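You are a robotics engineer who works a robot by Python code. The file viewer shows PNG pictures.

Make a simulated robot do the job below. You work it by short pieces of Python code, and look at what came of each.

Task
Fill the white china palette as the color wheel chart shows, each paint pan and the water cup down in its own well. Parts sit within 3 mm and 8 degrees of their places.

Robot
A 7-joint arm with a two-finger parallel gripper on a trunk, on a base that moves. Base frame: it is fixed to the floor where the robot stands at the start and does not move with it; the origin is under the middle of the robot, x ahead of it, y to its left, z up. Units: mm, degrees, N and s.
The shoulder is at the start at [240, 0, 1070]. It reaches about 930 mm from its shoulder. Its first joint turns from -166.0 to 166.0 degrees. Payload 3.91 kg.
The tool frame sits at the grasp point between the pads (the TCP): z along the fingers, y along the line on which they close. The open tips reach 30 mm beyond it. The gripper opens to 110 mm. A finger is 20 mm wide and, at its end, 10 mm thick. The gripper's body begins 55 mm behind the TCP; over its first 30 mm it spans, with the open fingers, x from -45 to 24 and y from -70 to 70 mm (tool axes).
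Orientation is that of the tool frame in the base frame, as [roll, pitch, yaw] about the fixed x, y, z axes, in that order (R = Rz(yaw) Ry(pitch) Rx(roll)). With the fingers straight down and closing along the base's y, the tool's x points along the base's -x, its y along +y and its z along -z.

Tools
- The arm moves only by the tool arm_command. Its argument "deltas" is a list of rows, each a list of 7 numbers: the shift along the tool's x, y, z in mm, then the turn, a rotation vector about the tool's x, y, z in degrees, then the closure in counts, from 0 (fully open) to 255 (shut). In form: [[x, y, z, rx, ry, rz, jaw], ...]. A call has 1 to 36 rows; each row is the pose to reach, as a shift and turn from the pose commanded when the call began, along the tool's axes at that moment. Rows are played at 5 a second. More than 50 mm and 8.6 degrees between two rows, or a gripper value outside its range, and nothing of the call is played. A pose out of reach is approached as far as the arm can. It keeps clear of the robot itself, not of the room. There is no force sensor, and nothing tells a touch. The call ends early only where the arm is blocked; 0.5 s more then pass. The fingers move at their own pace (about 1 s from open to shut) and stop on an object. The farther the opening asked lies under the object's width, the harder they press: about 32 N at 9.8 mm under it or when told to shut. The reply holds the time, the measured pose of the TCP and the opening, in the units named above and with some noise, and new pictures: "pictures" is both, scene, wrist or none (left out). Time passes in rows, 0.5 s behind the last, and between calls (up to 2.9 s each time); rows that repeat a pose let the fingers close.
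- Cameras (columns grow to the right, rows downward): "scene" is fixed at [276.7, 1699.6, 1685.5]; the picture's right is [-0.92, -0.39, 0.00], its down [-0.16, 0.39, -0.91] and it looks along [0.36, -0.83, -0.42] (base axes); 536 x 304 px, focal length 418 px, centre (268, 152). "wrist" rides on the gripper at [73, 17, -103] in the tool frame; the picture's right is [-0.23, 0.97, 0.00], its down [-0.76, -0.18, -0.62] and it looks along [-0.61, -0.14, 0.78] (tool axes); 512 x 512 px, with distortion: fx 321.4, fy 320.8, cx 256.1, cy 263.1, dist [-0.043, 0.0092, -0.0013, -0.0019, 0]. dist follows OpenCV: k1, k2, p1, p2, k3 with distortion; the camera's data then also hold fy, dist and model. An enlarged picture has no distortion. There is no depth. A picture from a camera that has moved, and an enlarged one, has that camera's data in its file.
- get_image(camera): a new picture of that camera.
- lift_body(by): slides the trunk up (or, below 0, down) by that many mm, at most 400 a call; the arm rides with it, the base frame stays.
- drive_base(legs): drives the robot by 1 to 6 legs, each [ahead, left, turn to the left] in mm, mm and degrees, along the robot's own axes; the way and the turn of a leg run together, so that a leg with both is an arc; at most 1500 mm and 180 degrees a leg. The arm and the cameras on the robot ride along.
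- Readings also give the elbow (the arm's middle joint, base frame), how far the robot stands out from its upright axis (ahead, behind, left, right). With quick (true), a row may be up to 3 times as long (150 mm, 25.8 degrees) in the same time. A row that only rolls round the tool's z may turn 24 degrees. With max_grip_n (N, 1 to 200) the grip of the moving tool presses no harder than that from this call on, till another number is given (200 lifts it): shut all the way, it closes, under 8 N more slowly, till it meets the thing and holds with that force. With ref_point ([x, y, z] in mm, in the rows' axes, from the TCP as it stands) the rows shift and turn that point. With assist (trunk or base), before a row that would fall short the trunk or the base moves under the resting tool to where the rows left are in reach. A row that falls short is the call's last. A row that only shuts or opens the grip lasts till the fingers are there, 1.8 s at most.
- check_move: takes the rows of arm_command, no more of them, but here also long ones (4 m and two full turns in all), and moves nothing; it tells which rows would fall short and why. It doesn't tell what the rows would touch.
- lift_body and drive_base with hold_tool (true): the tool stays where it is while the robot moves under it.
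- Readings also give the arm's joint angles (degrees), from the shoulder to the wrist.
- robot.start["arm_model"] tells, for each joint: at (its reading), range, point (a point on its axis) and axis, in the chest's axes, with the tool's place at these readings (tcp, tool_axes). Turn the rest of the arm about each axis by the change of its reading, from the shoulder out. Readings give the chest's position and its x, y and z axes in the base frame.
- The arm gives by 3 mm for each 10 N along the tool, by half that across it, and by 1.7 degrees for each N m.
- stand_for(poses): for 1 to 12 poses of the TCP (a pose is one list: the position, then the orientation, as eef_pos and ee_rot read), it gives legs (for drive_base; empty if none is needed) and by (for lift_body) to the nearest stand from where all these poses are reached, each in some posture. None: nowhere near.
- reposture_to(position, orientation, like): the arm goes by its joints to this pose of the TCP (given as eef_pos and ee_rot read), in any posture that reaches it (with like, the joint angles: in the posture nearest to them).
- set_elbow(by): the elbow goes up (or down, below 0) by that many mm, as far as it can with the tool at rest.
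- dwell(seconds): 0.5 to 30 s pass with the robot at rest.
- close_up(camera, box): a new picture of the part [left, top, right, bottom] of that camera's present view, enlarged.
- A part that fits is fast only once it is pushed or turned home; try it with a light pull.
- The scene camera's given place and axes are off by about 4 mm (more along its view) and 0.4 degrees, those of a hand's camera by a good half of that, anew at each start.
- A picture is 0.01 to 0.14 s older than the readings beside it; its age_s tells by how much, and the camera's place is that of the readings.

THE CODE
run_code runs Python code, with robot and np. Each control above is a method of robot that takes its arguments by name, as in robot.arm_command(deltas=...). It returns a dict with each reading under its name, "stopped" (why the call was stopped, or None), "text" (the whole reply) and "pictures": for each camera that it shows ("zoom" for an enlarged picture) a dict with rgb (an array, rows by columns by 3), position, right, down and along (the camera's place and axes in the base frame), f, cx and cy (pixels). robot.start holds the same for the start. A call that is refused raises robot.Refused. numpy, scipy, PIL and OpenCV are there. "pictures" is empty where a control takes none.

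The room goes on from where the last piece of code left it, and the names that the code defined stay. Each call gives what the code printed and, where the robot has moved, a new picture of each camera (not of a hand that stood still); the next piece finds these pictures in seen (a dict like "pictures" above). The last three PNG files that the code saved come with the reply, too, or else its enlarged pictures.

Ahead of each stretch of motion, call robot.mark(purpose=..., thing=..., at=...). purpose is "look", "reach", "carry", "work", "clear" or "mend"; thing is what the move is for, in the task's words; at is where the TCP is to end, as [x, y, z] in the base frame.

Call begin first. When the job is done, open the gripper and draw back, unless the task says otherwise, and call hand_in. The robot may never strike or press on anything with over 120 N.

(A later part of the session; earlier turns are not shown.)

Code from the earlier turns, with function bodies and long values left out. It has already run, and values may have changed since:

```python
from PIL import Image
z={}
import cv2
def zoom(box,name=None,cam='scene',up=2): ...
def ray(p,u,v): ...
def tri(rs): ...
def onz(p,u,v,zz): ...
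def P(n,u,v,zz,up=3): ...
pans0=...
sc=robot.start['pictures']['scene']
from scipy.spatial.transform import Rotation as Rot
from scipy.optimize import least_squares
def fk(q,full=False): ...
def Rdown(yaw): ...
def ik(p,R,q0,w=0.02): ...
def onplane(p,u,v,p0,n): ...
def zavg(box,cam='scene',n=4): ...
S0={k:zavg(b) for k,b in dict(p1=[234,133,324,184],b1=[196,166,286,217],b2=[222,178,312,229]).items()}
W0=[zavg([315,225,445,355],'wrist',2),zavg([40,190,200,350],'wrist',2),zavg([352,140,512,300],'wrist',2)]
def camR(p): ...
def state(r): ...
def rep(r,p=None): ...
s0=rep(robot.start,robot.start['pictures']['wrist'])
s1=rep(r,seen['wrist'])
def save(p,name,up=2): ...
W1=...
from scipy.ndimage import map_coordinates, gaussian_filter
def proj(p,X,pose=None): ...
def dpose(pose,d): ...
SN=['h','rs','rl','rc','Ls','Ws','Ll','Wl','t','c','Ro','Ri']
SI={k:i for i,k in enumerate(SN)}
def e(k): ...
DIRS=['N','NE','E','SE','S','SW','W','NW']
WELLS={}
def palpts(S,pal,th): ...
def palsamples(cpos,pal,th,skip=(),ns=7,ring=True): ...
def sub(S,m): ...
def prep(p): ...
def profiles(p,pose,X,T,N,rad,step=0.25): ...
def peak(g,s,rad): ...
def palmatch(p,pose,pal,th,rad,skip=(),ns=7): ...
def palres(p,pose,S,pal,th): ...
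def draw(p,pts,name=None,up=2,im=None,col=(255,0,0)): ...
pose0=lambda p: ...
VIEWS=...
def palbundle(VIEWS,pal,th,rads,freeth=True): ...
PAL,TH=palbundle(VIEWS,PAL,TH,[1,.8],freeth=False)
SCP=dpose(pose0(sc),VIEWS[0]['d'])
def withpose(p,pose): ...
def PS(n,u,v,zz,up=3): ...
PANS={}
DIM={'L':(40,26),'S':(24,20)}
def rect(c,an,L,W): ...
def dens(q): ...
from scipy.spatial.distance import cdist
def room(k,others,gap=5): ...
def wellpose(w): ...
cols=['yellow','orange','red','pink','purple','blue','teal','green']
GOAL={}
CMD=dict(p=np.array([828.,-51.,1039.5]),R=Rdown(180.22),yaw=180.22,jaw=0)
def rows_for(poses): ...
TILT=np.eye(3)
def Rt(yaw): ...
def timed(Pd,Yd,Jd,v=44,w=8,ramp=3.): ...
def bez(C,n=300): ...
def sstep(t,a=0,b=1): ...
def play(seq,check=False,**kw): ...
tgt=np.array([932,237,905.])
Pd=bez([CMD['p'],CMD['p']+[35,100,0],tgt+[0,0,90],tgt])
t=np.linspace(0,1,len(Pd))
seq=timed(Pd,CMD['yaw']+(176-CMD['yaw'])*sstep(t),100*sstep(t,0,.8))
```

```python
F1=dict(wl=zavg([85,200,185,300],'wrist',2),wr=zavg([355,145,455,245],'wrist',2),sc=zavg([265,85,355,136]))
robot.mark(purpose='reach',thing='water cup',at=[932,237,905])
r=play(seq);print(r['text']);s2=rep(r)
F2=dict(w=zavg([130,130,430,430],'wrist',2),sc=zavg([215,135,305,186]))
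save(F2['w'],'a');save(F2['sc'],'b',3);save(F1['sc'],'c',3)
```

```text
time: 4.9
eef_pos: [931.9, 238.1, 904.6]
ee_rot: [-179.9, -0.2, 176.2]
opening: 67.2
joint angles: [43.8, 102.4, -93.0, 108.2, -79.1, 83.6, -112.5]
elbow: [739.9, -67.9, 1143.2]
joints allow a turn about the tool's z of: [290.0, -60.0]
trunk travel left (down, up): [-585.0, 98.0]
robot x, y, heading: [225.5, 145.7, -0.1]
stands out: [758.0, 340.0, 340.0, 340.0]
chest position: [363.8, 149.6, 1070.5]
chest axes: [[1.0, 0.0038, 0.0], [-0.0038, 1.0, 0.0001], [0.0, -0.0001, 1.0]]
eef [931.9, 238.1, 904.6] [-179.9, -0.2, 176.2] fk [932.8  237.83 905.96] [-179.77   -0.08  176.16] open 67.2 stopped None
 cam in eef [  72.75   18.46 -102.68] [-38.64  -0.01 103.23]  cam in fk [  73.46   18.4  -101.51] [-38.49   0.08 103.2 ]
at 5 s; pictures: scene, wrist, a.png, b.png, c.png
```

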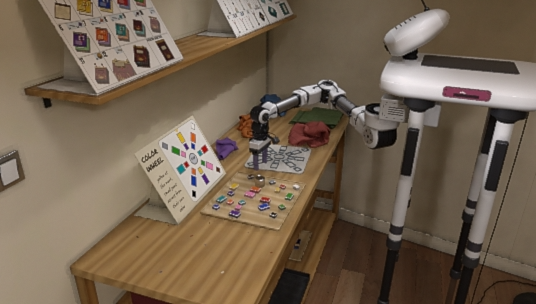

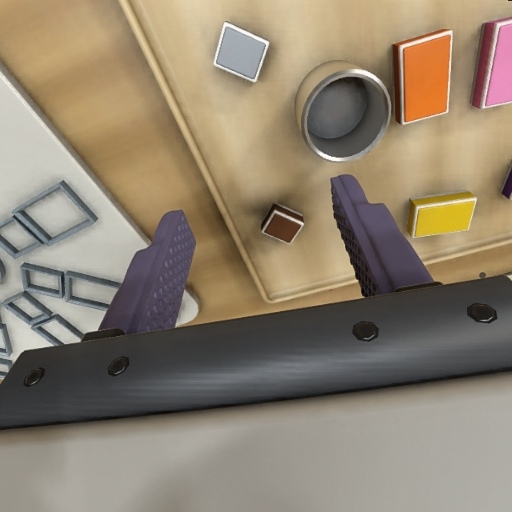

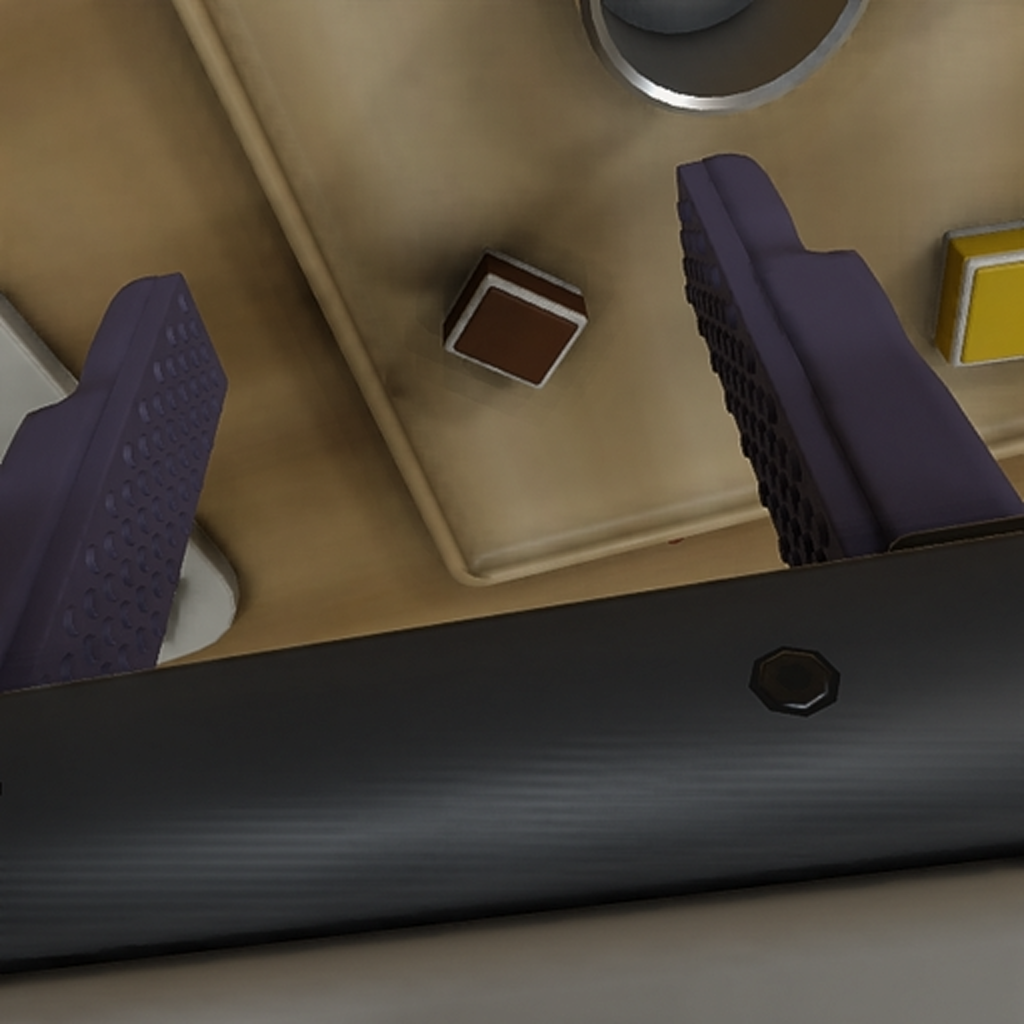

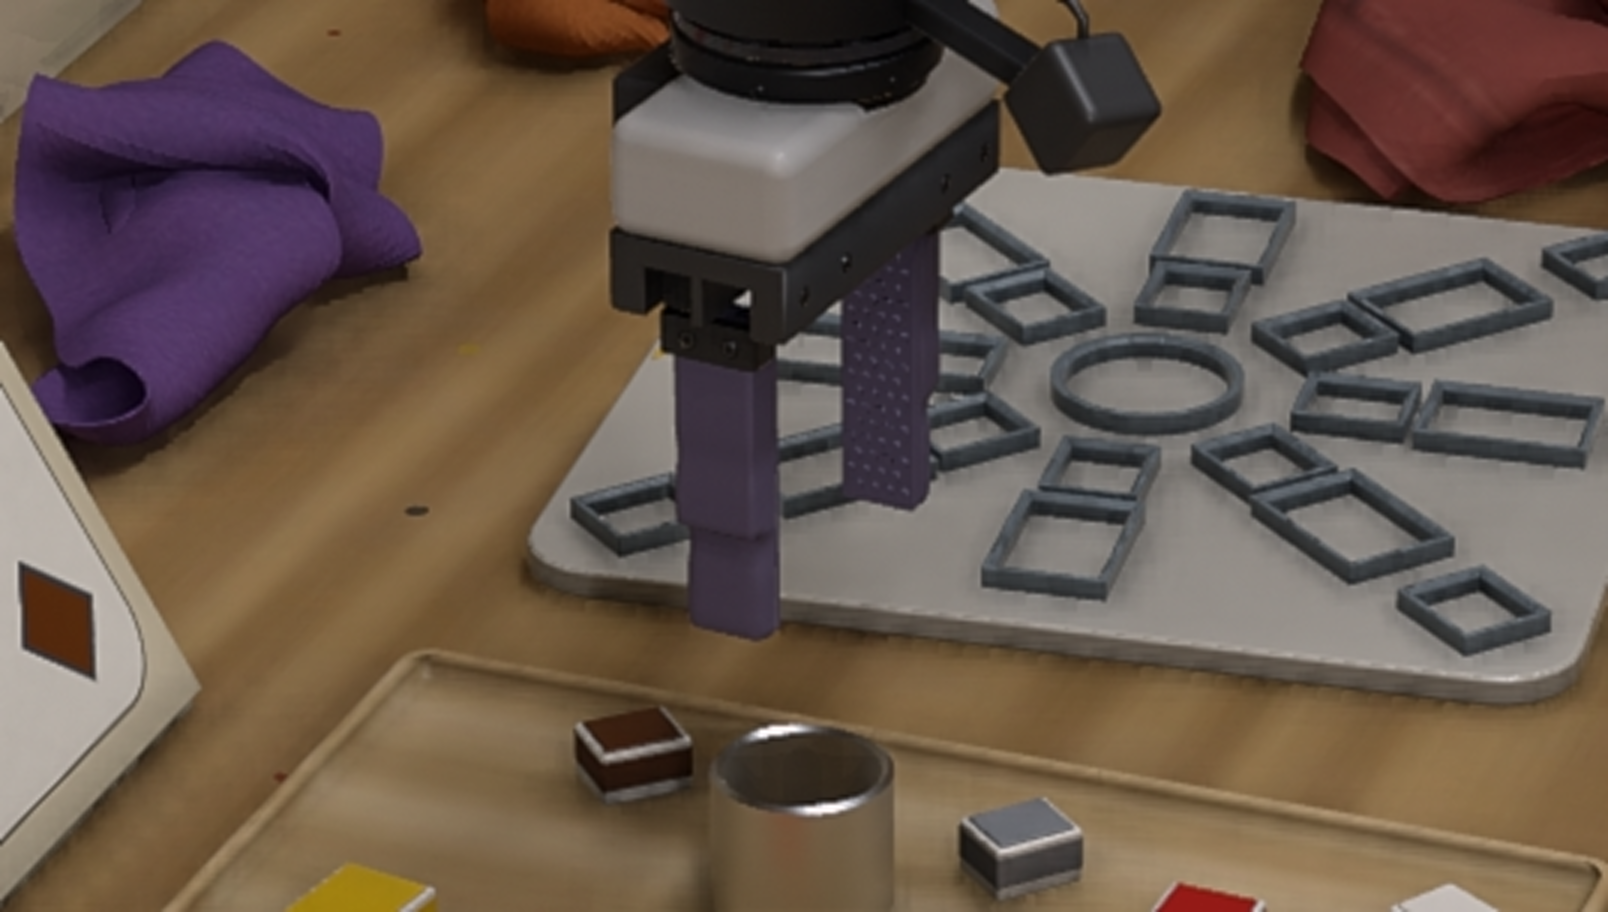

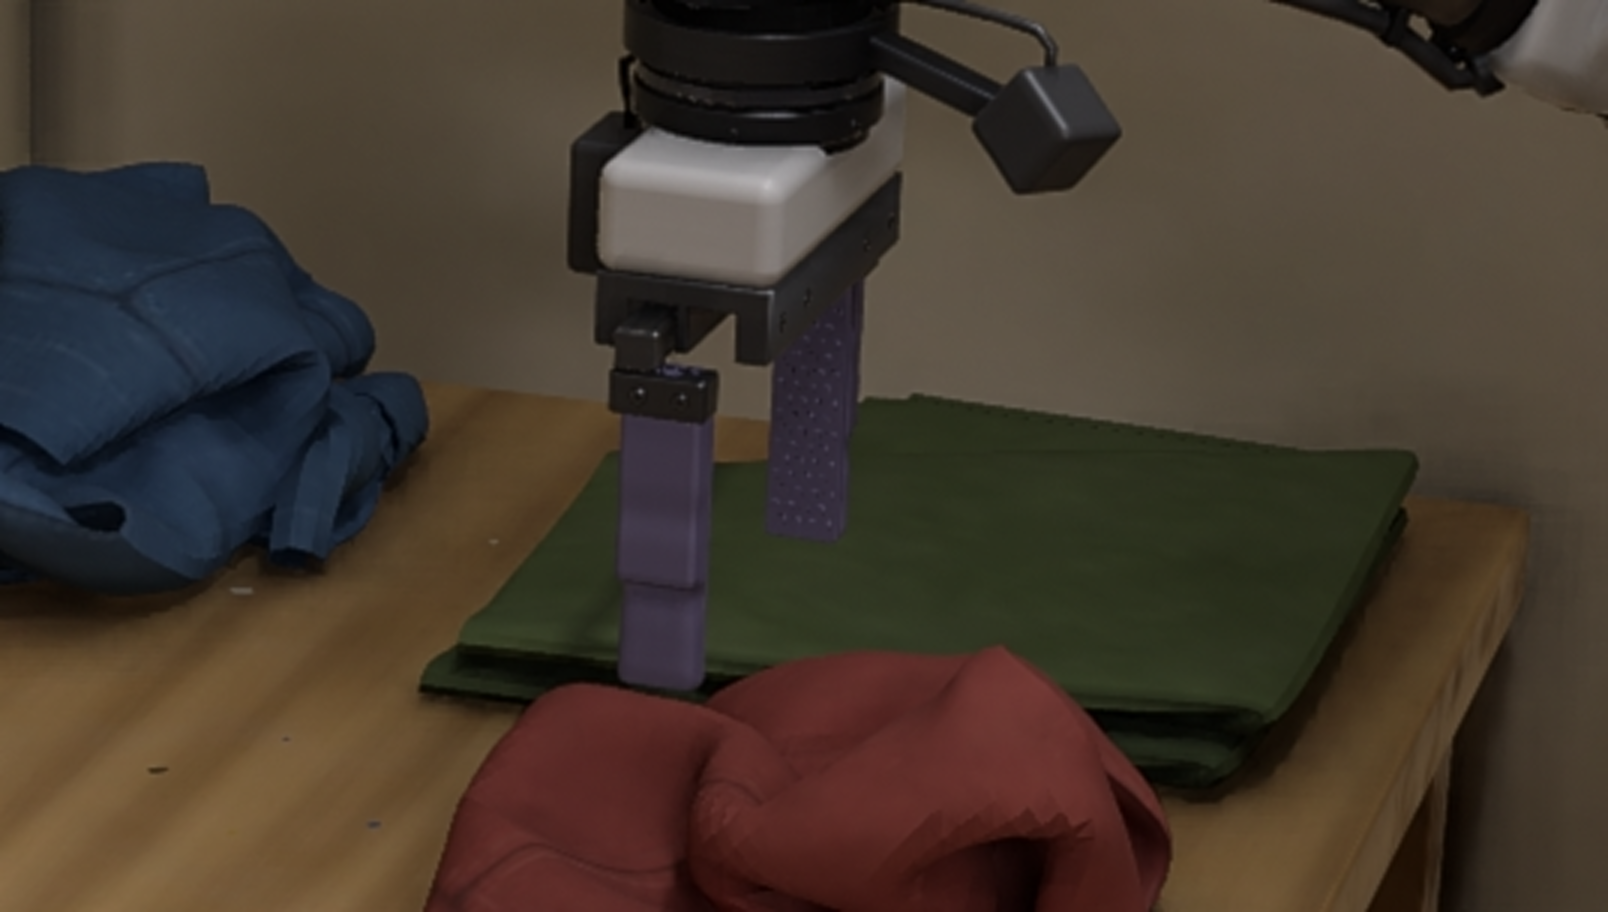

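```python
F2['wl']=zavg([130,190,220,280],'wrist',3);F2['wr']=zavg([305,160,395,250],'wrist',3)
W2=dict(pal1=zavg([0,170,150,320],'wrist',2),pal2=zavg([0,230,130,360],'wrist',2),gray=zavg([195,5,290,100],'wrist',2),cup=zavg([280,50,405,175],'wrist',2),orange=zavg([372,20,482,130],'wrist',2),yellow=zavg([395,168,490,263],'wrist',2),brown=zavg([240,180,330,270],'wrist',2))
def enh(im): return (255*(im/255.)**0.6).astype(np.uint8)
save(np.hstack([enh(F2['wl']['rgb']),enh(F2['wr']['rgb'])]),'a',1.6)
save(np.hstack([enh(F1['wl']['rgb']),enh(F1['wr']['rgb'])]),'b',1.6)
save(np.vstack([np.hstack([W2['cup']['rgb'],W2['orange']['rgb']]),np.hstack([W2['yellow']['rgb'],W2['brown']['rgb']])]),'c',1.3)
```

```text
at 5 s; pictures: a.png, b.png, c.png
```

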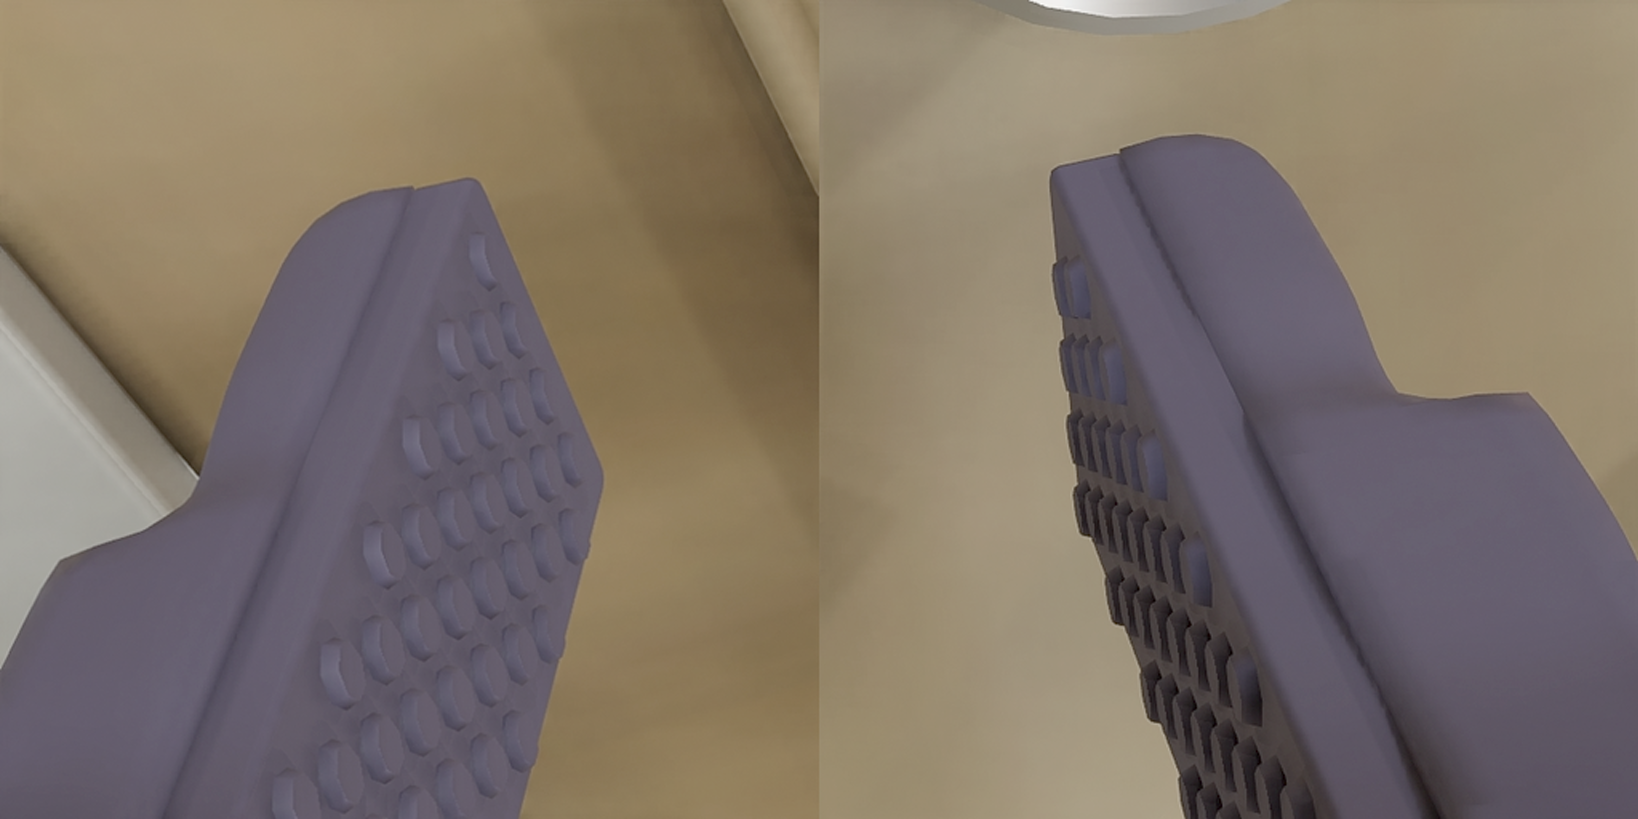

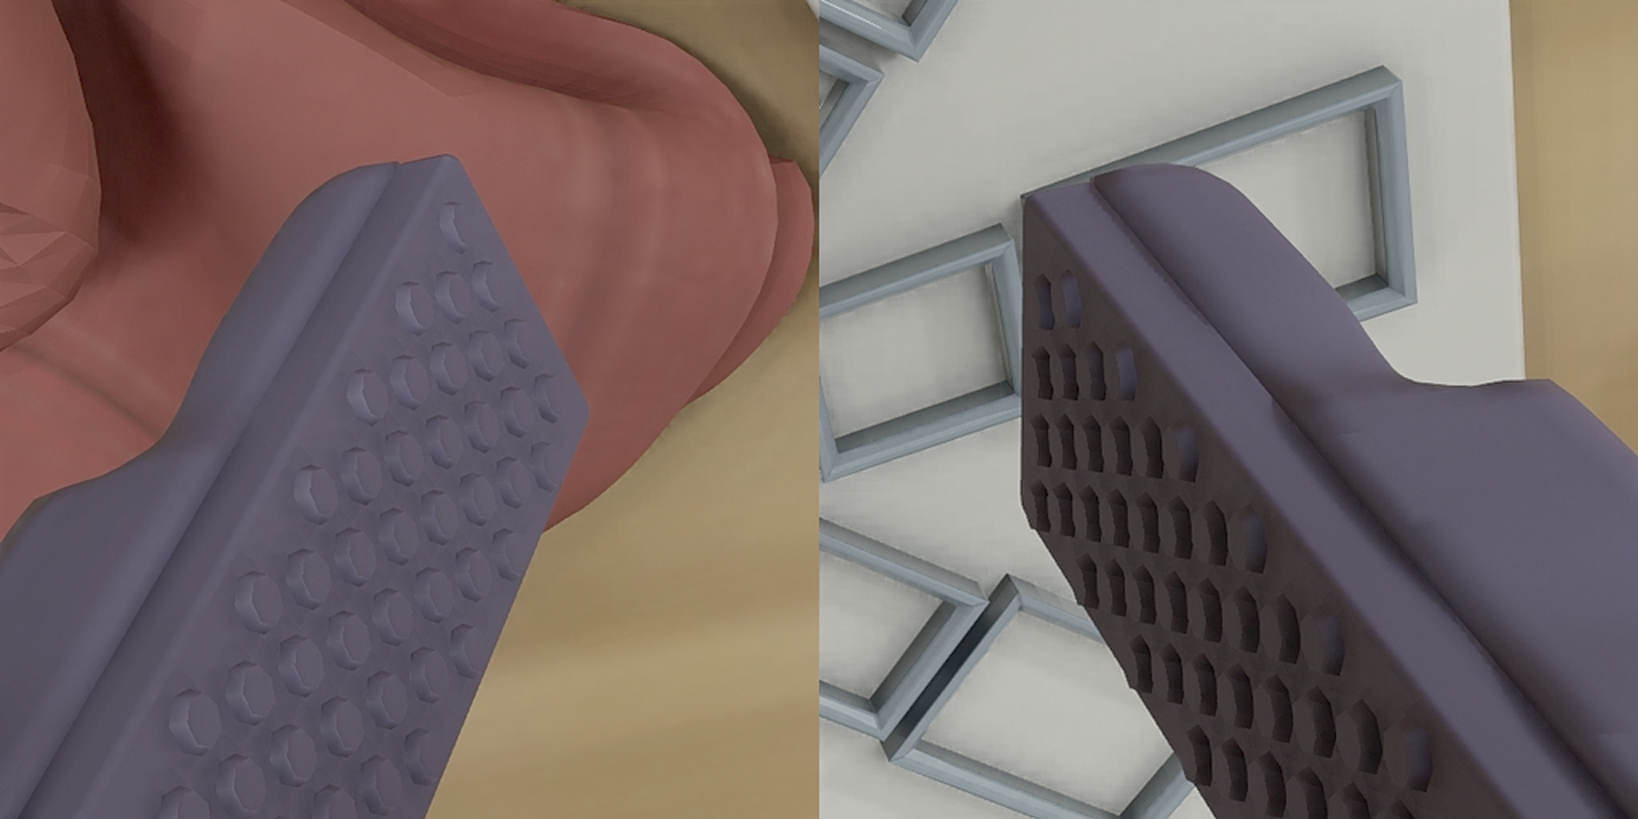

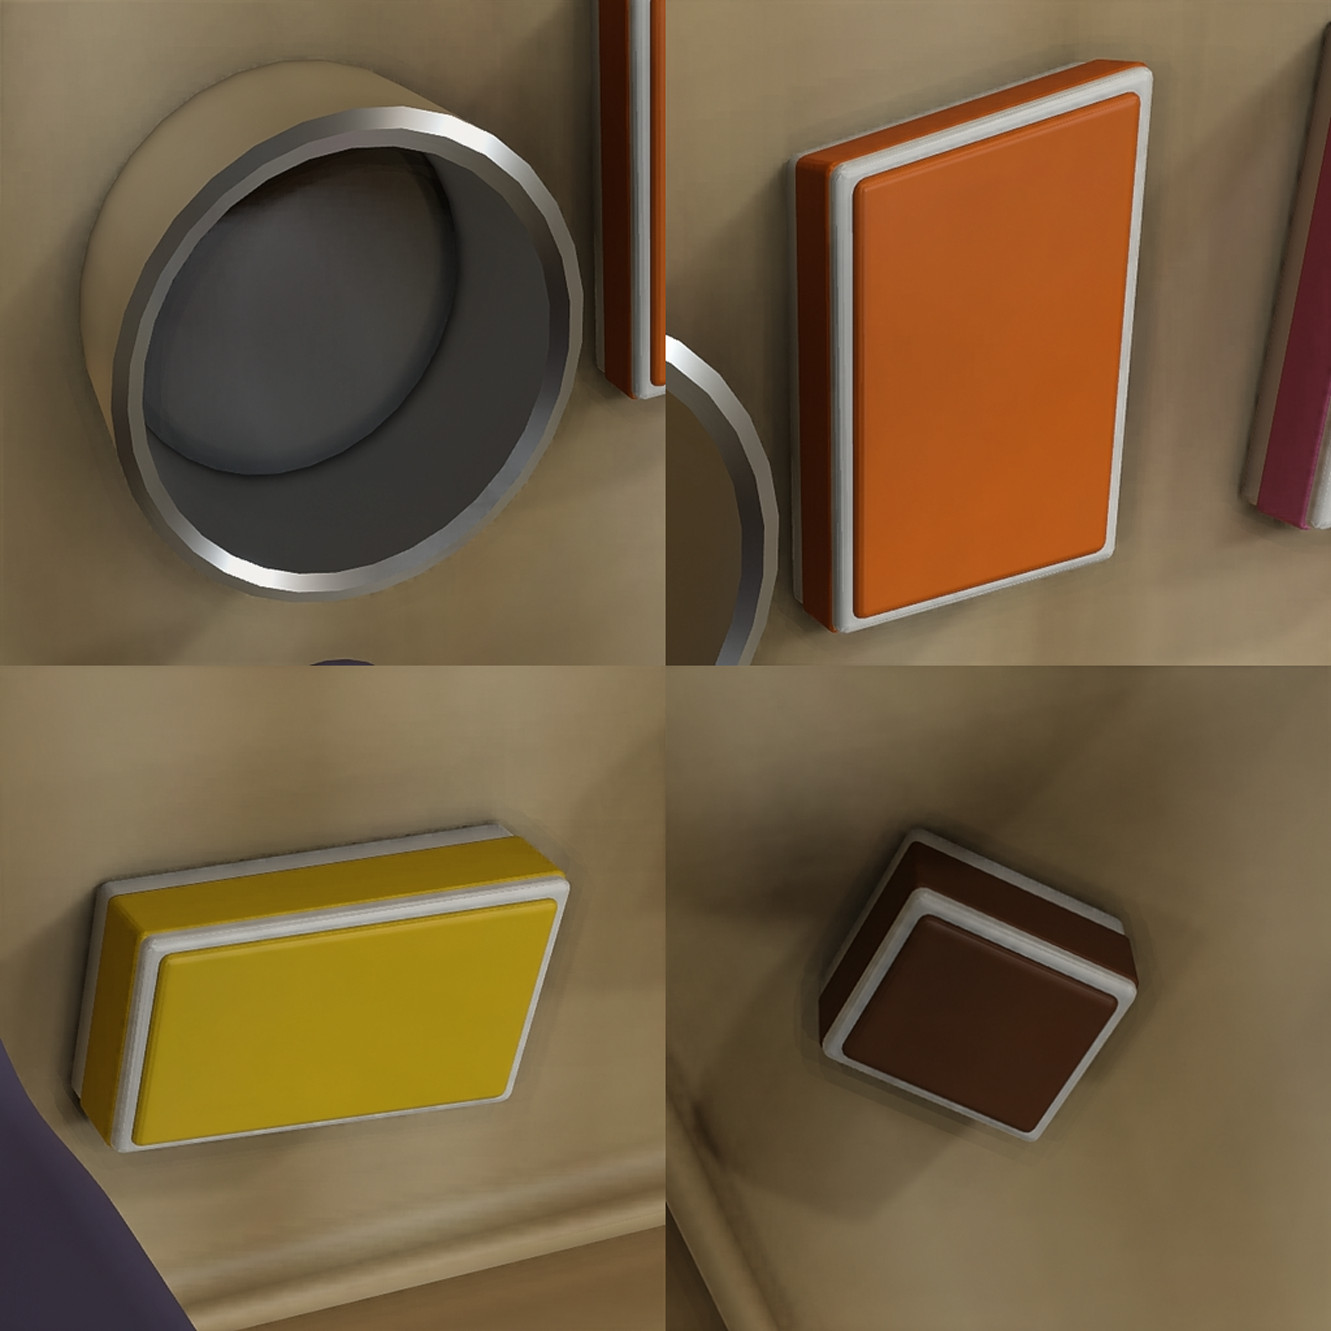

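```python
Rc0=Rot.from_euler('xyz',[-38.52,0.07,103.17],degrees=True).as_matrix()
obs=[(F2['wl'],477,176,1,-1,67.2),(F2['wl'],605,477,-1,-1,67.2),(F2['wr'],230,167,1,1,67.2),(F1['wl'],454,152,1,-1,110.3),(F1['wl'],591,412,-1,-1,110.3),(F1['wr'],205,196,1,1,110.3),(F1['wr'],202,497,-1,1,110.3)]
def f(x):
    ps=(Rot.from_rotvec(np.radians(x[3:6])).as_matrix()@Rc0,x[:3]);o=[x[3:6]/.25,[(x[6]-10)/.5,(x[7]-.3)/.5],(x[:3]-[73.4,18,-102.5])/2.5]
    for p,u,v,sx,sy,op in obs:o.append((proj(p,np.array([sx*x[6],sy*(op/2+x[7]),30.]),ps)-np.array([u,v])/1.6)/1.)
    return np.concatenate(o)
q=least_squares(f,[73,17,-103,0,0,0,10,0]);print(q.x,q.fun[8:],np.sqrt(np.diag(np.linalg.inv(q.jac.T@q.jac))))
xf=q.x
# pan model: i inset of cake, e cake rise, b0,b1 band bottom/top below the top, g rounding, dW band offset
PN=['LL','LW','SL','SW','i','e','b0','b1','g','H']
PT=np.array([40,26,24,20,1.7,.5,10.,1.5,.4,14.]);PI={k:i for i,k in enumerate(PN)}
def ep(k):
    v=np.zeros(len(PN));v[PI[k]]=1;return v
def panR(x):
    R=Rot.from_euler('z',x[3],degrees=True).as_matrix()
    return R if len(x)==4 else R@Rot.from_rotvec(np.radians([x[4],x[5],0])).as_matrix()
def panpts(S,x,pt): return np.stack([S['A']@pt,S['B']@pt,S['Z']@pt],-1)@panR(x).T+x[:3]
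def pansamples(cpos,k,x,pt,ns=11,held=False):
    A=[];B=[];Z=[];T=[];N=[];K=[];R=panR(x);cl=R.T@(cpos-x[:3]);zero=0*ep('e')
    for ax,sg in [(0,1),(0,-1),(1,1),(1,-1)]:
        hk,ok=(k[0]+'L',k[0]+'W') if ax==0 else (k[0]+'W',k[0]+'L')
        n=R[:,ax]*sg;tan=R[:,1-ax];dd=cl[ax]*sg-pt[PI[hk]]/2;sl=dd/cl[2];up=R[:,2]
        E=[]
        E.append(('cake',ep(hk)/2-ep('i'),zero if sl>-0.15 else ep('e'),n) if sl>-.15 else ('cake',ep(hk)/2-ep('i')-ep('g')*.5,ep('e'),n))
        if sl>0.12:
            E.append(('b1',ep(hk)/2,-ep('b1'),up));E.append(('b0',ep(hk)/2,-ep('b0'),-up))
        elif -1.<sl<-.12: E.append(('sil',ep(hk)/2-ep('g'),-ep('g'),-n))
        for kind,off,zv,nn in E:
            for s in np.linspace(-.72,.72,ns):
                a,b=(sg*off,s*ep(ok)/2) if ax==0 else (s*ep(ok)/2,sg*off)
                A.append(a);B.append(b);Z.append(zv);T.append(tan);N.append(nn);K.append(kind)
    return dict(A=np.array(A),B=np.array(B),Z=np.array(Z),T=np.array(T),N=np.array(N),K=np.array(K))
def whiteness(pr,k):
    # rises from paint or wood toward the white body
    return pr[...,0] if k[1:] in('blue','teal') else (pr[...,1] if k[1:] in ('pink','purple') else (pr.min(-1)))
def panmatch(p,pose,k,x,pt,rad,kinds=None,occl=None):
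    S=pansamples(pose[1],k,x,pt);X=panpts(S,x,pt)
    uv,n,s,pr,m=profiles(p,pose,X,S['T'],S['N'],rad)
    w=np.where((S['K']=='sil')[:,None],pr[...,2],whiteness(pr,k))
    g=np.gradient(w,s,axis=1);d,b,i,ok=peak(g,s,rad)
    m&=ok&(b>2.5)
    if kinds is not None: m&=np.isin(S['K'],kinds)
    if occl is not None: m&=~occl(X)
    S['uv']=uv+d[:,None]*n;S['n']=n
    return sub(S,m)
def panres(p,pose,S,x,pt): return ((proj(p,panpts(S,x,pt),pose)-S['uv'])*S['n']).sum(1)
rob=lambda rr:np.sign(rr)*np.sqrt(np.log1p(rr**2))
VIEWS.append(dict(name='w2',pics=[W2['pal1'],W2['pal2']],sig=(1.2,.15),d=np.zeros(6)))
PAL,TH=palbundle(VIEWS,PAL,TH,[3,2,1,.8],freeth=False)
ps2=dpose(pose0(W2['pal1']),VIEWS[-1]['d']);SCP=dpose(pose0(sc),VIEWS[0]['d'])
ims=[]
for k,n in [('Sgray','gray'),('Lorange','orange'),('Lyellow','yellow'),('Sbrown','brown')]:
    x=np.array([*PANS[k][:2],819,PANS[k][2]]);S=pansamples(ps2[1],k,x,PT);ims.append(draw(W2[n],proj(W2[n],panpts(S,x,PT),ps2),up=1.3))
save(np.vstack([np.hstack(ims[:2]),np.hstack(ims[2:])]),'a',1)
```

```text
[  73.65   15.73 -103.24   -0.02   -0.01    0.03    9.63    0.9 ] [ 0.68  0.72  0.05 -1.11  0.15 -0.3   0.08  1.45 -0.82 -1.1  -0.23 -1.96 -0.1   2.43] [0.56 0.48 0.5  0.15 0.22 0.08 0.05 0.14]
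scene 935 med 0.16 [-0.47  3.55  4.03 -0.    0.27  0.04]
w0 84 med 0.09 [ 0.48  0.32 -0.68 -0.08  0.03 -0.01]
w0 62 med 0.08 [ 0.48  0.32 -0.68 -0.08  0.03 -0.01]
w1 257 med 0.09 [ 0.08 -0.46  0.81 -0.08 -0.01 -0.01]
w1 246 med 0.09 [ 0.08 -0.46  0.81 -0.08 -0.01 -0.01]
w1 104 med 0.13 [ 0.08 -0.46  0.81 -0.08 -0.01 -0.01]
w1 384 med 0.11 [ 0.08 -0.46  0.81 -0.08 -0.01 -0.01]
w1 333 med 0.11 [ 0.08 -0.46  0.81 -0.08 -0.01 -0.01]
w2 169 med 0.26 [-0.5  -0.18 -0.47 -0.14 -0.04 -0.01]
w2 183 med 0.34 [-0.5  -0.18 -0.47 -0.14 -0.04 -0.01]
[942.6   -6.73   9.16 808.75] {'h': 5.66, 'rs': 57.99, 'rl': 100.0, 'rc': 155.99, 'Ls': 31.13, 'Ws': 27.16, 'Ll': 47.12, 'Wl': 33.18, 't': 3.15, 'c': 1.76, 'Ro': 26.48, 'Ri': 23.0}
at 5 s; pictures: a.png
```

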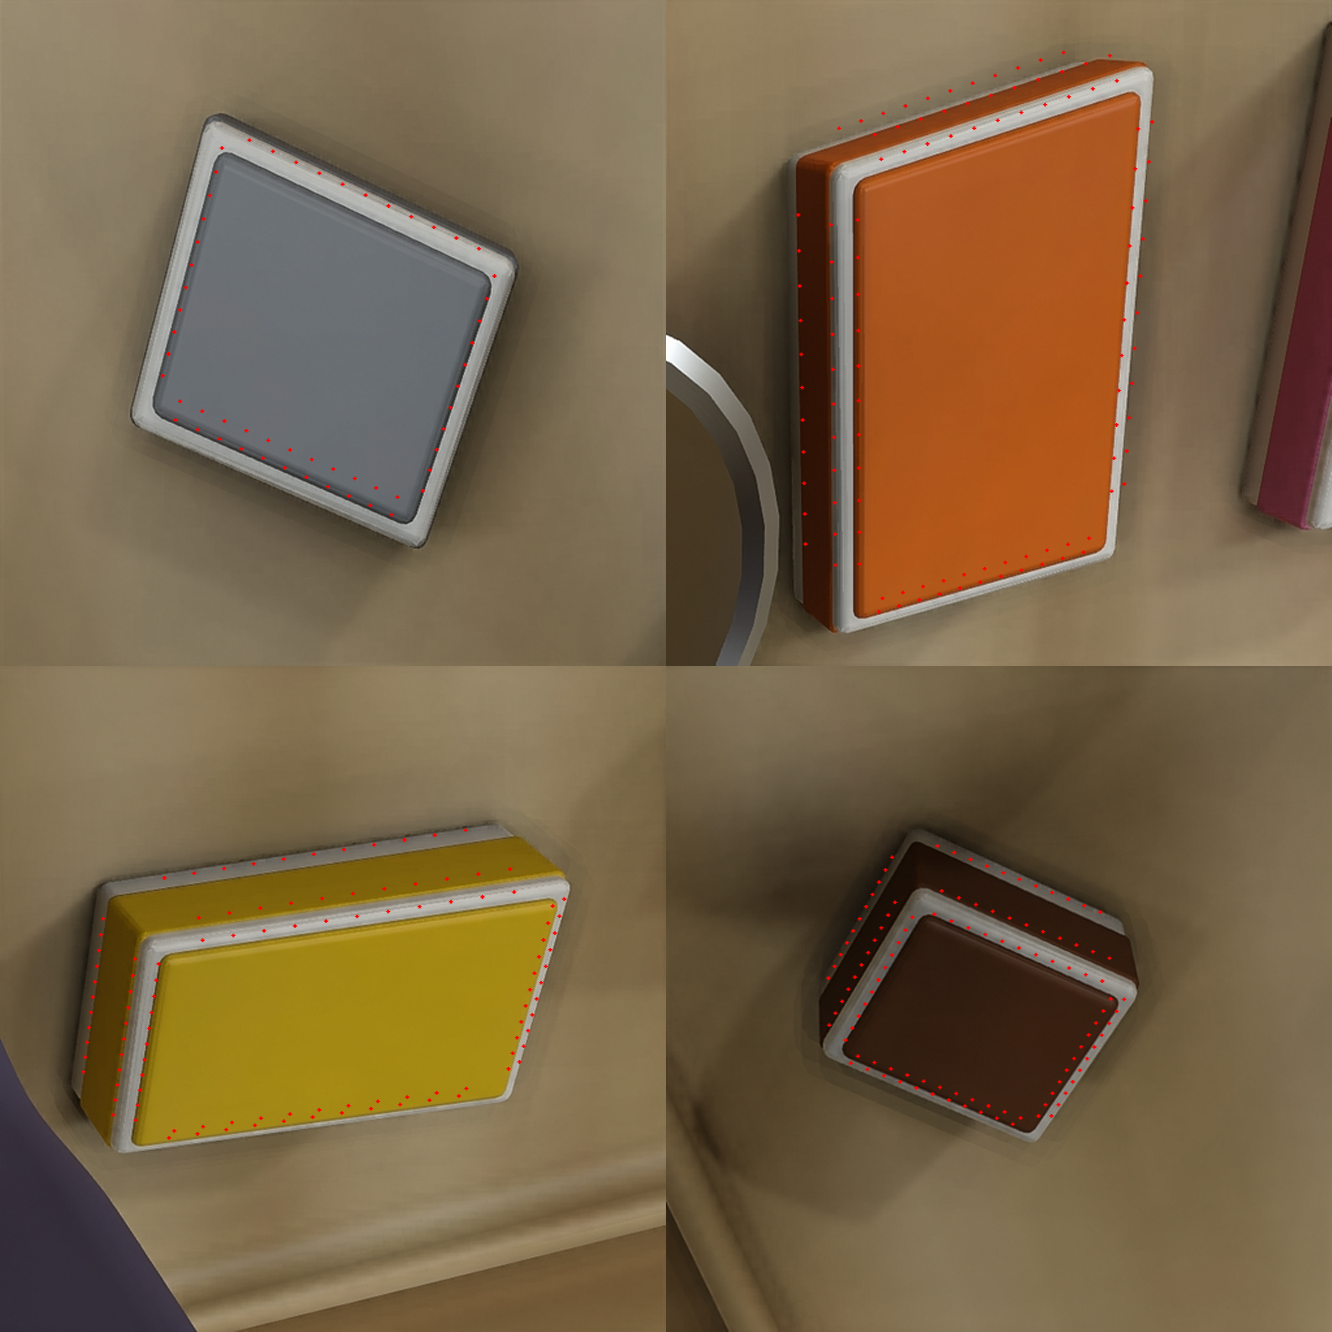

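```python
XT=xf[:3].copy();XR=Rot.from_rotvec(np.radians(xf[3:6])).as_matrix()@Rc0
XT_read=np.array([73.4,18.0,-102.8])
def toolread(s):
    Rtool=s['cR']@Rc0.T
    Rtool=Rot.from_matrix([Rtool,Rtool,s['fkR']]).mean().as_matrix()
    t=((s['cpos']-Rtool@XT_read)+np.array(s['eef_pos']))/2
    return Rtool,t
def cam_of(tool): return (tool[0]@XR,tool[1]+tool[0]@XT)
def tool_of(cam): R=cam[0]@XR.T;return (R,cam[1]-R@XT)
def setpose(p,ps):
    p['position']=ps[1].copy();p['right'],p['down'],p['along']=ps[0].T.copy()
for pics,s in [(W0,s0),(W1,s1),(list(W2.values()),s2)]:
    for p in pics:setpose(p,cam_of(toolread(s)))
for V in VIEWS[1:]:V['sig']=(.7,.12)
PAL[1]-=2.3;VIEWS[0]['d'][1]-=2.3
PAL,TH=palbundle(VIEWS,PAL,TH,[2.4,1.5,1,.8],freeth=False)
ps2=dpose(pose0(W2['pal1']),VIEWS[-1]['d']);SCP=dpose(pose0(sc),VIEWS[0]['d'])
PX={}
for k,(n,v) in pans0.items():
    q=np.array([PS(n,*a,819) for a in v]);PX[k]=np.array([*q.mean(0),PANS[k][2]])
def fitpan(p,ps,k,x,rads=(2.5,1.5,.8,.5),zsig=.01,occl=None,kinds=None):
    x=np.array(x,float);x0=x.copy()
    for j,radmm in enumerate(rads):
        sc_=p['f']/np.linalg.norm(ps[1]-x[:3])
        S=panmatch(p,ps,k,x,PT,max(1.5,radmm*sc_),kinds=(['cake','sil'] if radmm>1.2 else kinds),occl=occl)
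        if len(S['n'])<8: print('few edges',k);return x,S,9
        sg=max(.4,radmm*sc_*.2)
        x=least_squares(lambda y:np.r_[rob(panres(p,ps,S,y,PT)/sg),(y[2]-x0[2])/zsig,(y[:2]-x0[:2])/20,(y[3]-x0[3])/20,y[4:]/1.],x).x
    return x,S,np.median(np.abs(panres(p,ps,S,x,PT)))/sc_
WP={'Sgray':'gray','Lorange':'orange','Lyellow':'yellow','Sbrown':'brown'};XW={}
for k,n in WP.items():
    XW[k],S,m=fitpan(W2[n],ps2,k,PX[k],zsig=3);print(k,PX[k],XW[k],len(S['n']),m)
```

```text
scene 933 med 0.16 [-0.12  1.87  4.46 -0.    0.27  0.01]
w0 84 med 0.06 [-0.21  0.1  -0.08 -0.06  0.05  0.05]
w0 61 med 0.09 [-0.21  0.1  -0.08 -0.06  0.05  0.05]
w1 258 med 0.09 [ 0.16 -0.31  0.36 -0.11 -0.01  0.  ]
w1 246 med 0.09 [ 0.16 -0.31  0.36 -0.11 -0.01  0.  ]
w1 104 med 0.12 [ 0.16 -0.31  0.36 -0.11 -0.01  0.  ]
w1 386 med 0.1 [ 0.16 -0.31  0.36 -0.11 -0.01  0.  ]
w1 333 med 0.1 [ 0.16 -0.31  0.36 -0.11 -0.01  0.  ]
w2 170 med 0.23 [ 0.06  0.15 -0.4  -0.14 -0.01 -0.01]
w2 181 med 0.31 [ 0.06  0.15 -0.4  -0.14 -0.01 -0.01]
[942.22  -8.79   9.14 809.1 ] {'h': 5.68, 'rs': 57.98, 'rl': 100.0, 'rc': 155.99, 'Ls': 31.13, 'Ws': 27.17, 'Ll': 47.12, 'Wl': 33.18, 't': 3.15, 'c': 1.74, 'Ro': 26.49, 'Ri': 23.0}
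Sgray [873.32 246.16 819.    51.97] [873.26 246.65 823.13  51.8 ] 55 0.011490854679551134
Lorange [912.25 334.65 819.   179.64] [912.74 335.46 819.42 179.23] 110 0.09073483960902684
Lyellow [1003.25  347.38  819.     83.55] [1003.49  348.32  819.78   82.94] 110 0.052708603097357684
Sbrown [979.23 239.93 819.    49.07] [979.06 241.02 819.98  46.45] 110 0.05320414428803767
at 5 s; pictures: none, as the robot has not moved
```

```python
ks=list(WP);ZT=819.7
for k in ks: XW[k][2]=ZT;XW[k],_,_=fitpan(W2[WP[k]],ps2,k,XW[k])
PT0=PT.copy()
for it,radmm in enumerate([.9,.7,.5,.4]):
    Ms=[]
    for k in ks:
        p=W2[WP[k]];sc_=p['f']/np.linalg.norm(ps2[1]-XW[k][:3]);Ms.append((k,p,ps2,panmatch(p,ps2,k,XW[k],PT,radmm*sc_),1.))
        p=S0['b1'];Ms.append((k,p,SCP,panmatch(p,SCP,k,XW[k],PT,1.6,kinds=['cake','b1','b0']),.4))
    def f(y):
        pt=y[1:1+len(PN)];X=y[1+len(PN):].reshape(-1,3);o=[(pt-PT0)/np.array([.3,.3,.3,.3,1,1,2,1,.5,1])]
        for k,p,ps,S,sg in Ms:
            a=X[ks.index(k)];o.append(rob(panres(p,ps,S,np.array([a[0],a[1],y[0],a[2]]),pt)/sg)*(1 if sg==1 else .5))
        return np.concatenate(o)
    y=least_squares(f,np.r_[ZT,PT,np.concatenate([XW[k][[0,1,3]] for k in ks])]).x
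    ZT=y[0];PT=y[1:1+len(PN)]
    for k,a in zip(ks,y[1+len(PN):].reshape(-1,3)):XW[k]=np.array([a[0],a[1],ZT,a[2]])
print(ZT,dict(zip(PN,PT.round(2).tolist())),XW)
for k,p,ps,S,sg in Ms: rr=panres(p,ps,S,XW[k],PT);print(k,len(rr),{kk:(round(np.median(rr[S['K']==kk]),2),round(np.std(rr[S['K']==kk]),2)) for kk in set(S['K'])})
ims=[]
for k,n in WP.items():
    S=pansamples(ps2[1],k,XW[k],PT);ims.append(draw(W2[n],proj(W2[n],panpts(S,XW[k],PT),ps2),up=1.3))
save(np.vstack([np.hstack(ims[:2]),np.hstack(ims[2:])]),'a',1)
# white body bottom edge -> height
p=withpose(W2['yellow'],ps2)
xk=XW['Lyellow'];Rk=panR(xk)
for (u,v) in [(200,870-666),(400,839-666)]:
    X=onplane(p,u/1.3,v/1.3,xk[:3]+Rk[:,1]*PT[1]/2,Rk[:,1]);print('bottom',X)
# cup: hand-picked outer rim and foot points
p=withpose(W2['cup'],ps2)
top=np.array([(583,310),(560,420),(500,515),(400,585),(310,601),(220,580),(150,525),(545,180)])/1.3
inner=np.array([(145,400),(165,300),(230,210),(310,157),(390,146),(480,180),(540,270),(545,340),(500,465),(400,550),(310,574),(200,530)])/1.3
foot=np.array([(80,300),(100,210),(150,135),(230,77),(310,60)])/1.3
for zz in (838,840,842):
    for nm,Q in [('top',top),('inner',inner)]:
        X=np.array([onz(p,*a,zz) for a in Q]);q=least_squares(lambda c:np.linalg.norm(X[:,:2]-c[:2],axis=1)-c[2],[932,236,22]);print(zz,nm,q.x,np.abs(q.fun).max())
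    print('  scene',PS('b1',1155,129,zz))
for zz in (804,806,808):
    X=np.array([onz(p,*a,zz) for a in foot]);q=least_squares(lambda c:np.linalg.norm(X[:,:2]-c[:2],axis=1)-22,[932,236]);print(zz,'foot',q.x,np.abs(q.fun).max())
```

```text
820.1281769056941 {'LL': 39.8, 'LW': 25.83, 'SL': 23.8, 'SW': 19.9, 'i': 1.42, 'e': 0.43, 'b0': 10.04, 'b1': 1.55, 'g': 0.38, 'H': 14.0} {'Sgray': array([873.56, 246.37, 820.13,  51.77]), 'Lorange': array([912.52, 335.17, 820.13, 179.24]), 'Lyellow': array([1003.23,  348.14,  820.13,   82.93]), 'Sbrown': array([978.92, 241.01, 820.13,  46.48])}
Sgray 55 {np.str_('cake'): (np.float64(0.05), np.float64(0.15)), np.str_('sil'): (np.float64(0.46), np.float64(0.47))}
Sgray 76 {np.str_('cake'): (np.float64(0.19), np.float64(0.46)), np.str_('b0'): (np.float64(-0.08), np.float64(0.22)), np.str_('b1'): (np.float64(-0.67), np.float64(0.27))}
Lorange 110 {np.str_('cake'): (np.float64(-0.06), np.float64(0.11)), np.str_('b0'): (np.float64(-0.18), np.float64(0.21)), np.str_('sil'): (np.float64(-0.18), np.float64(0.3)), np.str_('b1'): (np.float64(-0.49), np.float64(0.35))}
Lorange 88 {np.str_('cake'): (np.float64(0.09), np.float64(0.35)), np.str_('b0'): (np.float64(-0.06), np.float64(0.11)), np.str_('b1'): (np.float64(0.23), np.float64(0.44))}
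Lyellow 110 {np.str_('cake'): (np.float64(-0.12), np.float64(0.15)), np.str_('b0'): (np.float64(-0.03), np.float64(0.19)), np.str_('sil'): (np.float64(-0.03), np.float64(0.06)), np.str_('b1'): (np.float64(0.15), np.float64(0.16))}
Lyellow 88 {np.str_('cake'): (np.float64(0.27), np.float64(0.46)), np.str_('b0'): (np.float64(-0.04), np.float64(0.23)), np.str_('b1'): (np.float64(-0.18), np.float64(0.36))}
Sbrown 110 {np.str_('cake'): (np.float64(0.02), np.float64(0.17)), np.str_('b0'): (np.float64(0.09), np.float64(0.17)), np.str_('sil'): (np.float64(0.1), np.float64(0.19)), np.str_('b1'): (np.float64(0.04), np.float64(0.06))}
Sbrown 88 {np.str_('cake'): (np.float64(0.31), np.float64(0.23)), np.str_('b0'): (np.float64(0.11), np.float64(0.12)), np.str_('b1'): (np.float64(-0.12), np.float64(0.26))}
bottom [989.18 339.77 807.56]
bottom [991.57 359.09 807.37]
838 top [914.13 289.03  22.45] 0.23522754640123367
838 inner [914.06 288.86  19.2 ] 0.28963762112335445
  scene [934.2  231.01 838.  ]
840 top [913.5  288.68  22.19] 0.2324523774125069
840 inner [913.43 288.52  18.98] 0.2862205199752488
  scene [932.66 234.47 840.  ]
842 top [912.86 288.33  21.92] 0.22967718878272692
842 inner [912.79 288.17  18.75] 0.28280342350537424
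  scene [931.11 237.92 842.  ]
804 foot [913.65 288.67] 0.08917085638742961
806 foot [913.34 288.5 ] 0.05643929463782982
808 foot [913.04 288.33] 0.07119610162128609
at 5 s; pictures: a.png
```

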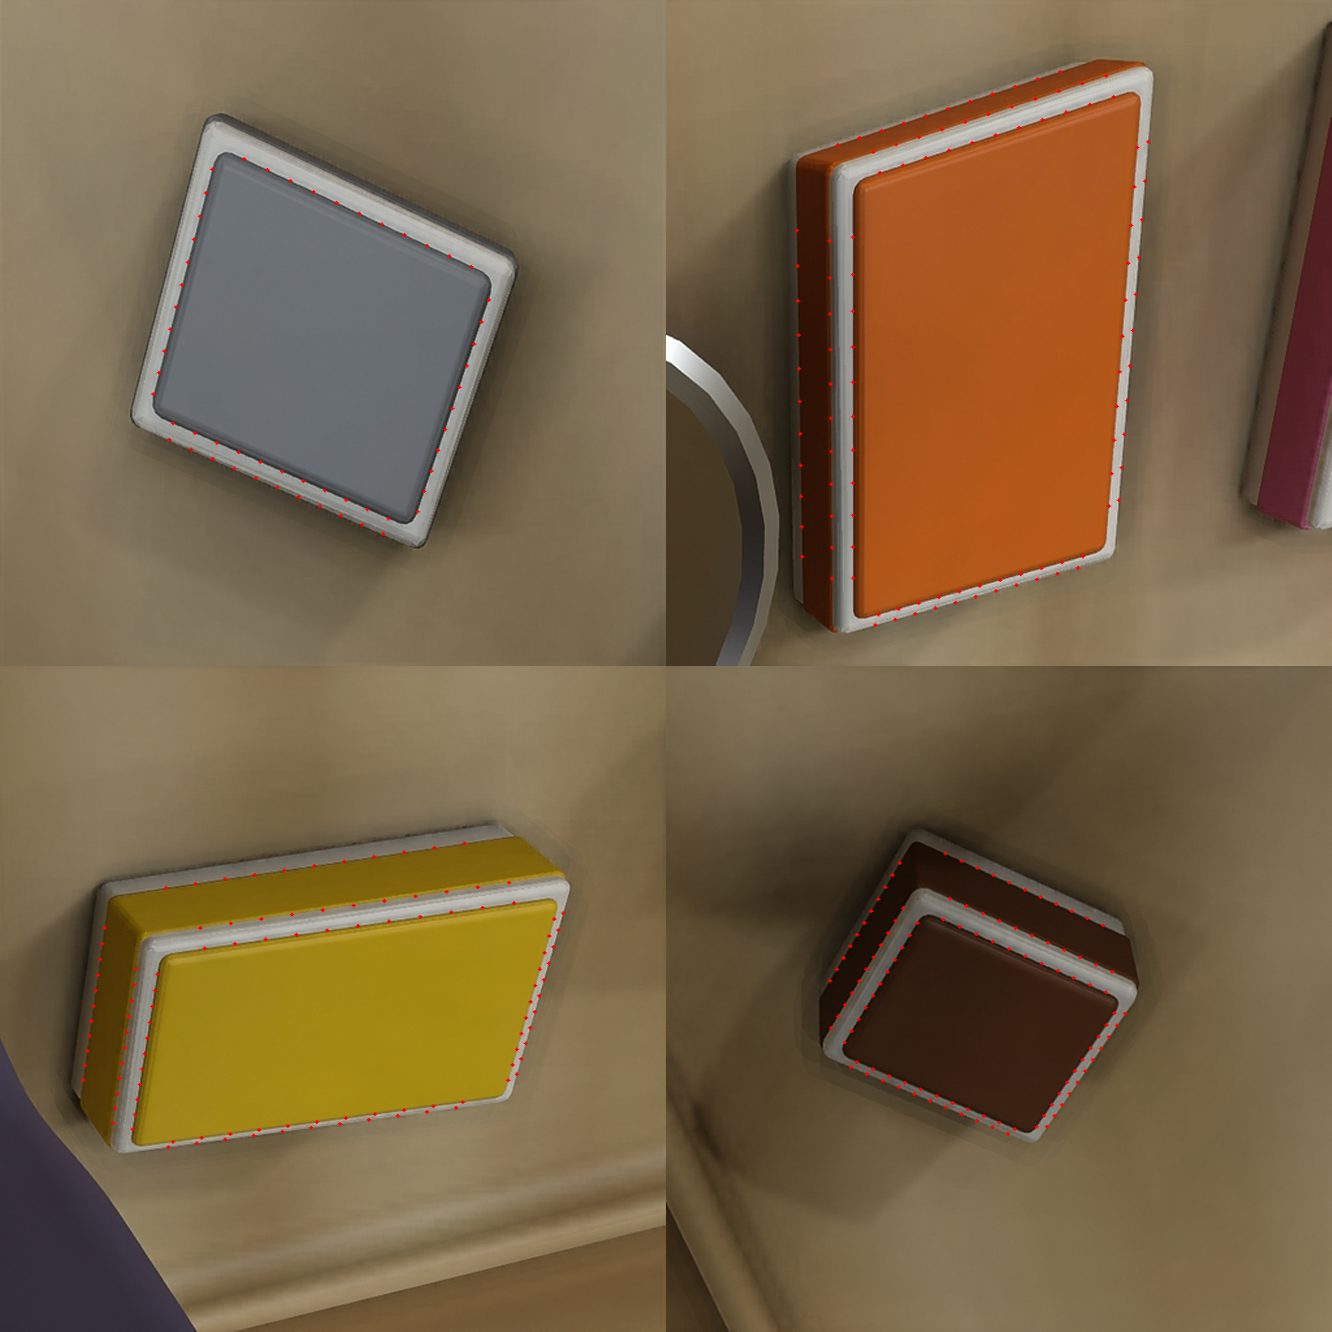

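```python
S1={k:zavg(b) for k,b in dict(p1=[234,133,324,184],b1=[196,166,286,217],b2=[222,178,312,229]).items()}
save(np.vstack([np.hstack([S0[k]['rgb'],S1[k]['rgb']]) for k in S0]),'a',1.4)
save(S1['b1'],'b',3)
```

```text
at 5 s; pictures: a.png, b.png
```

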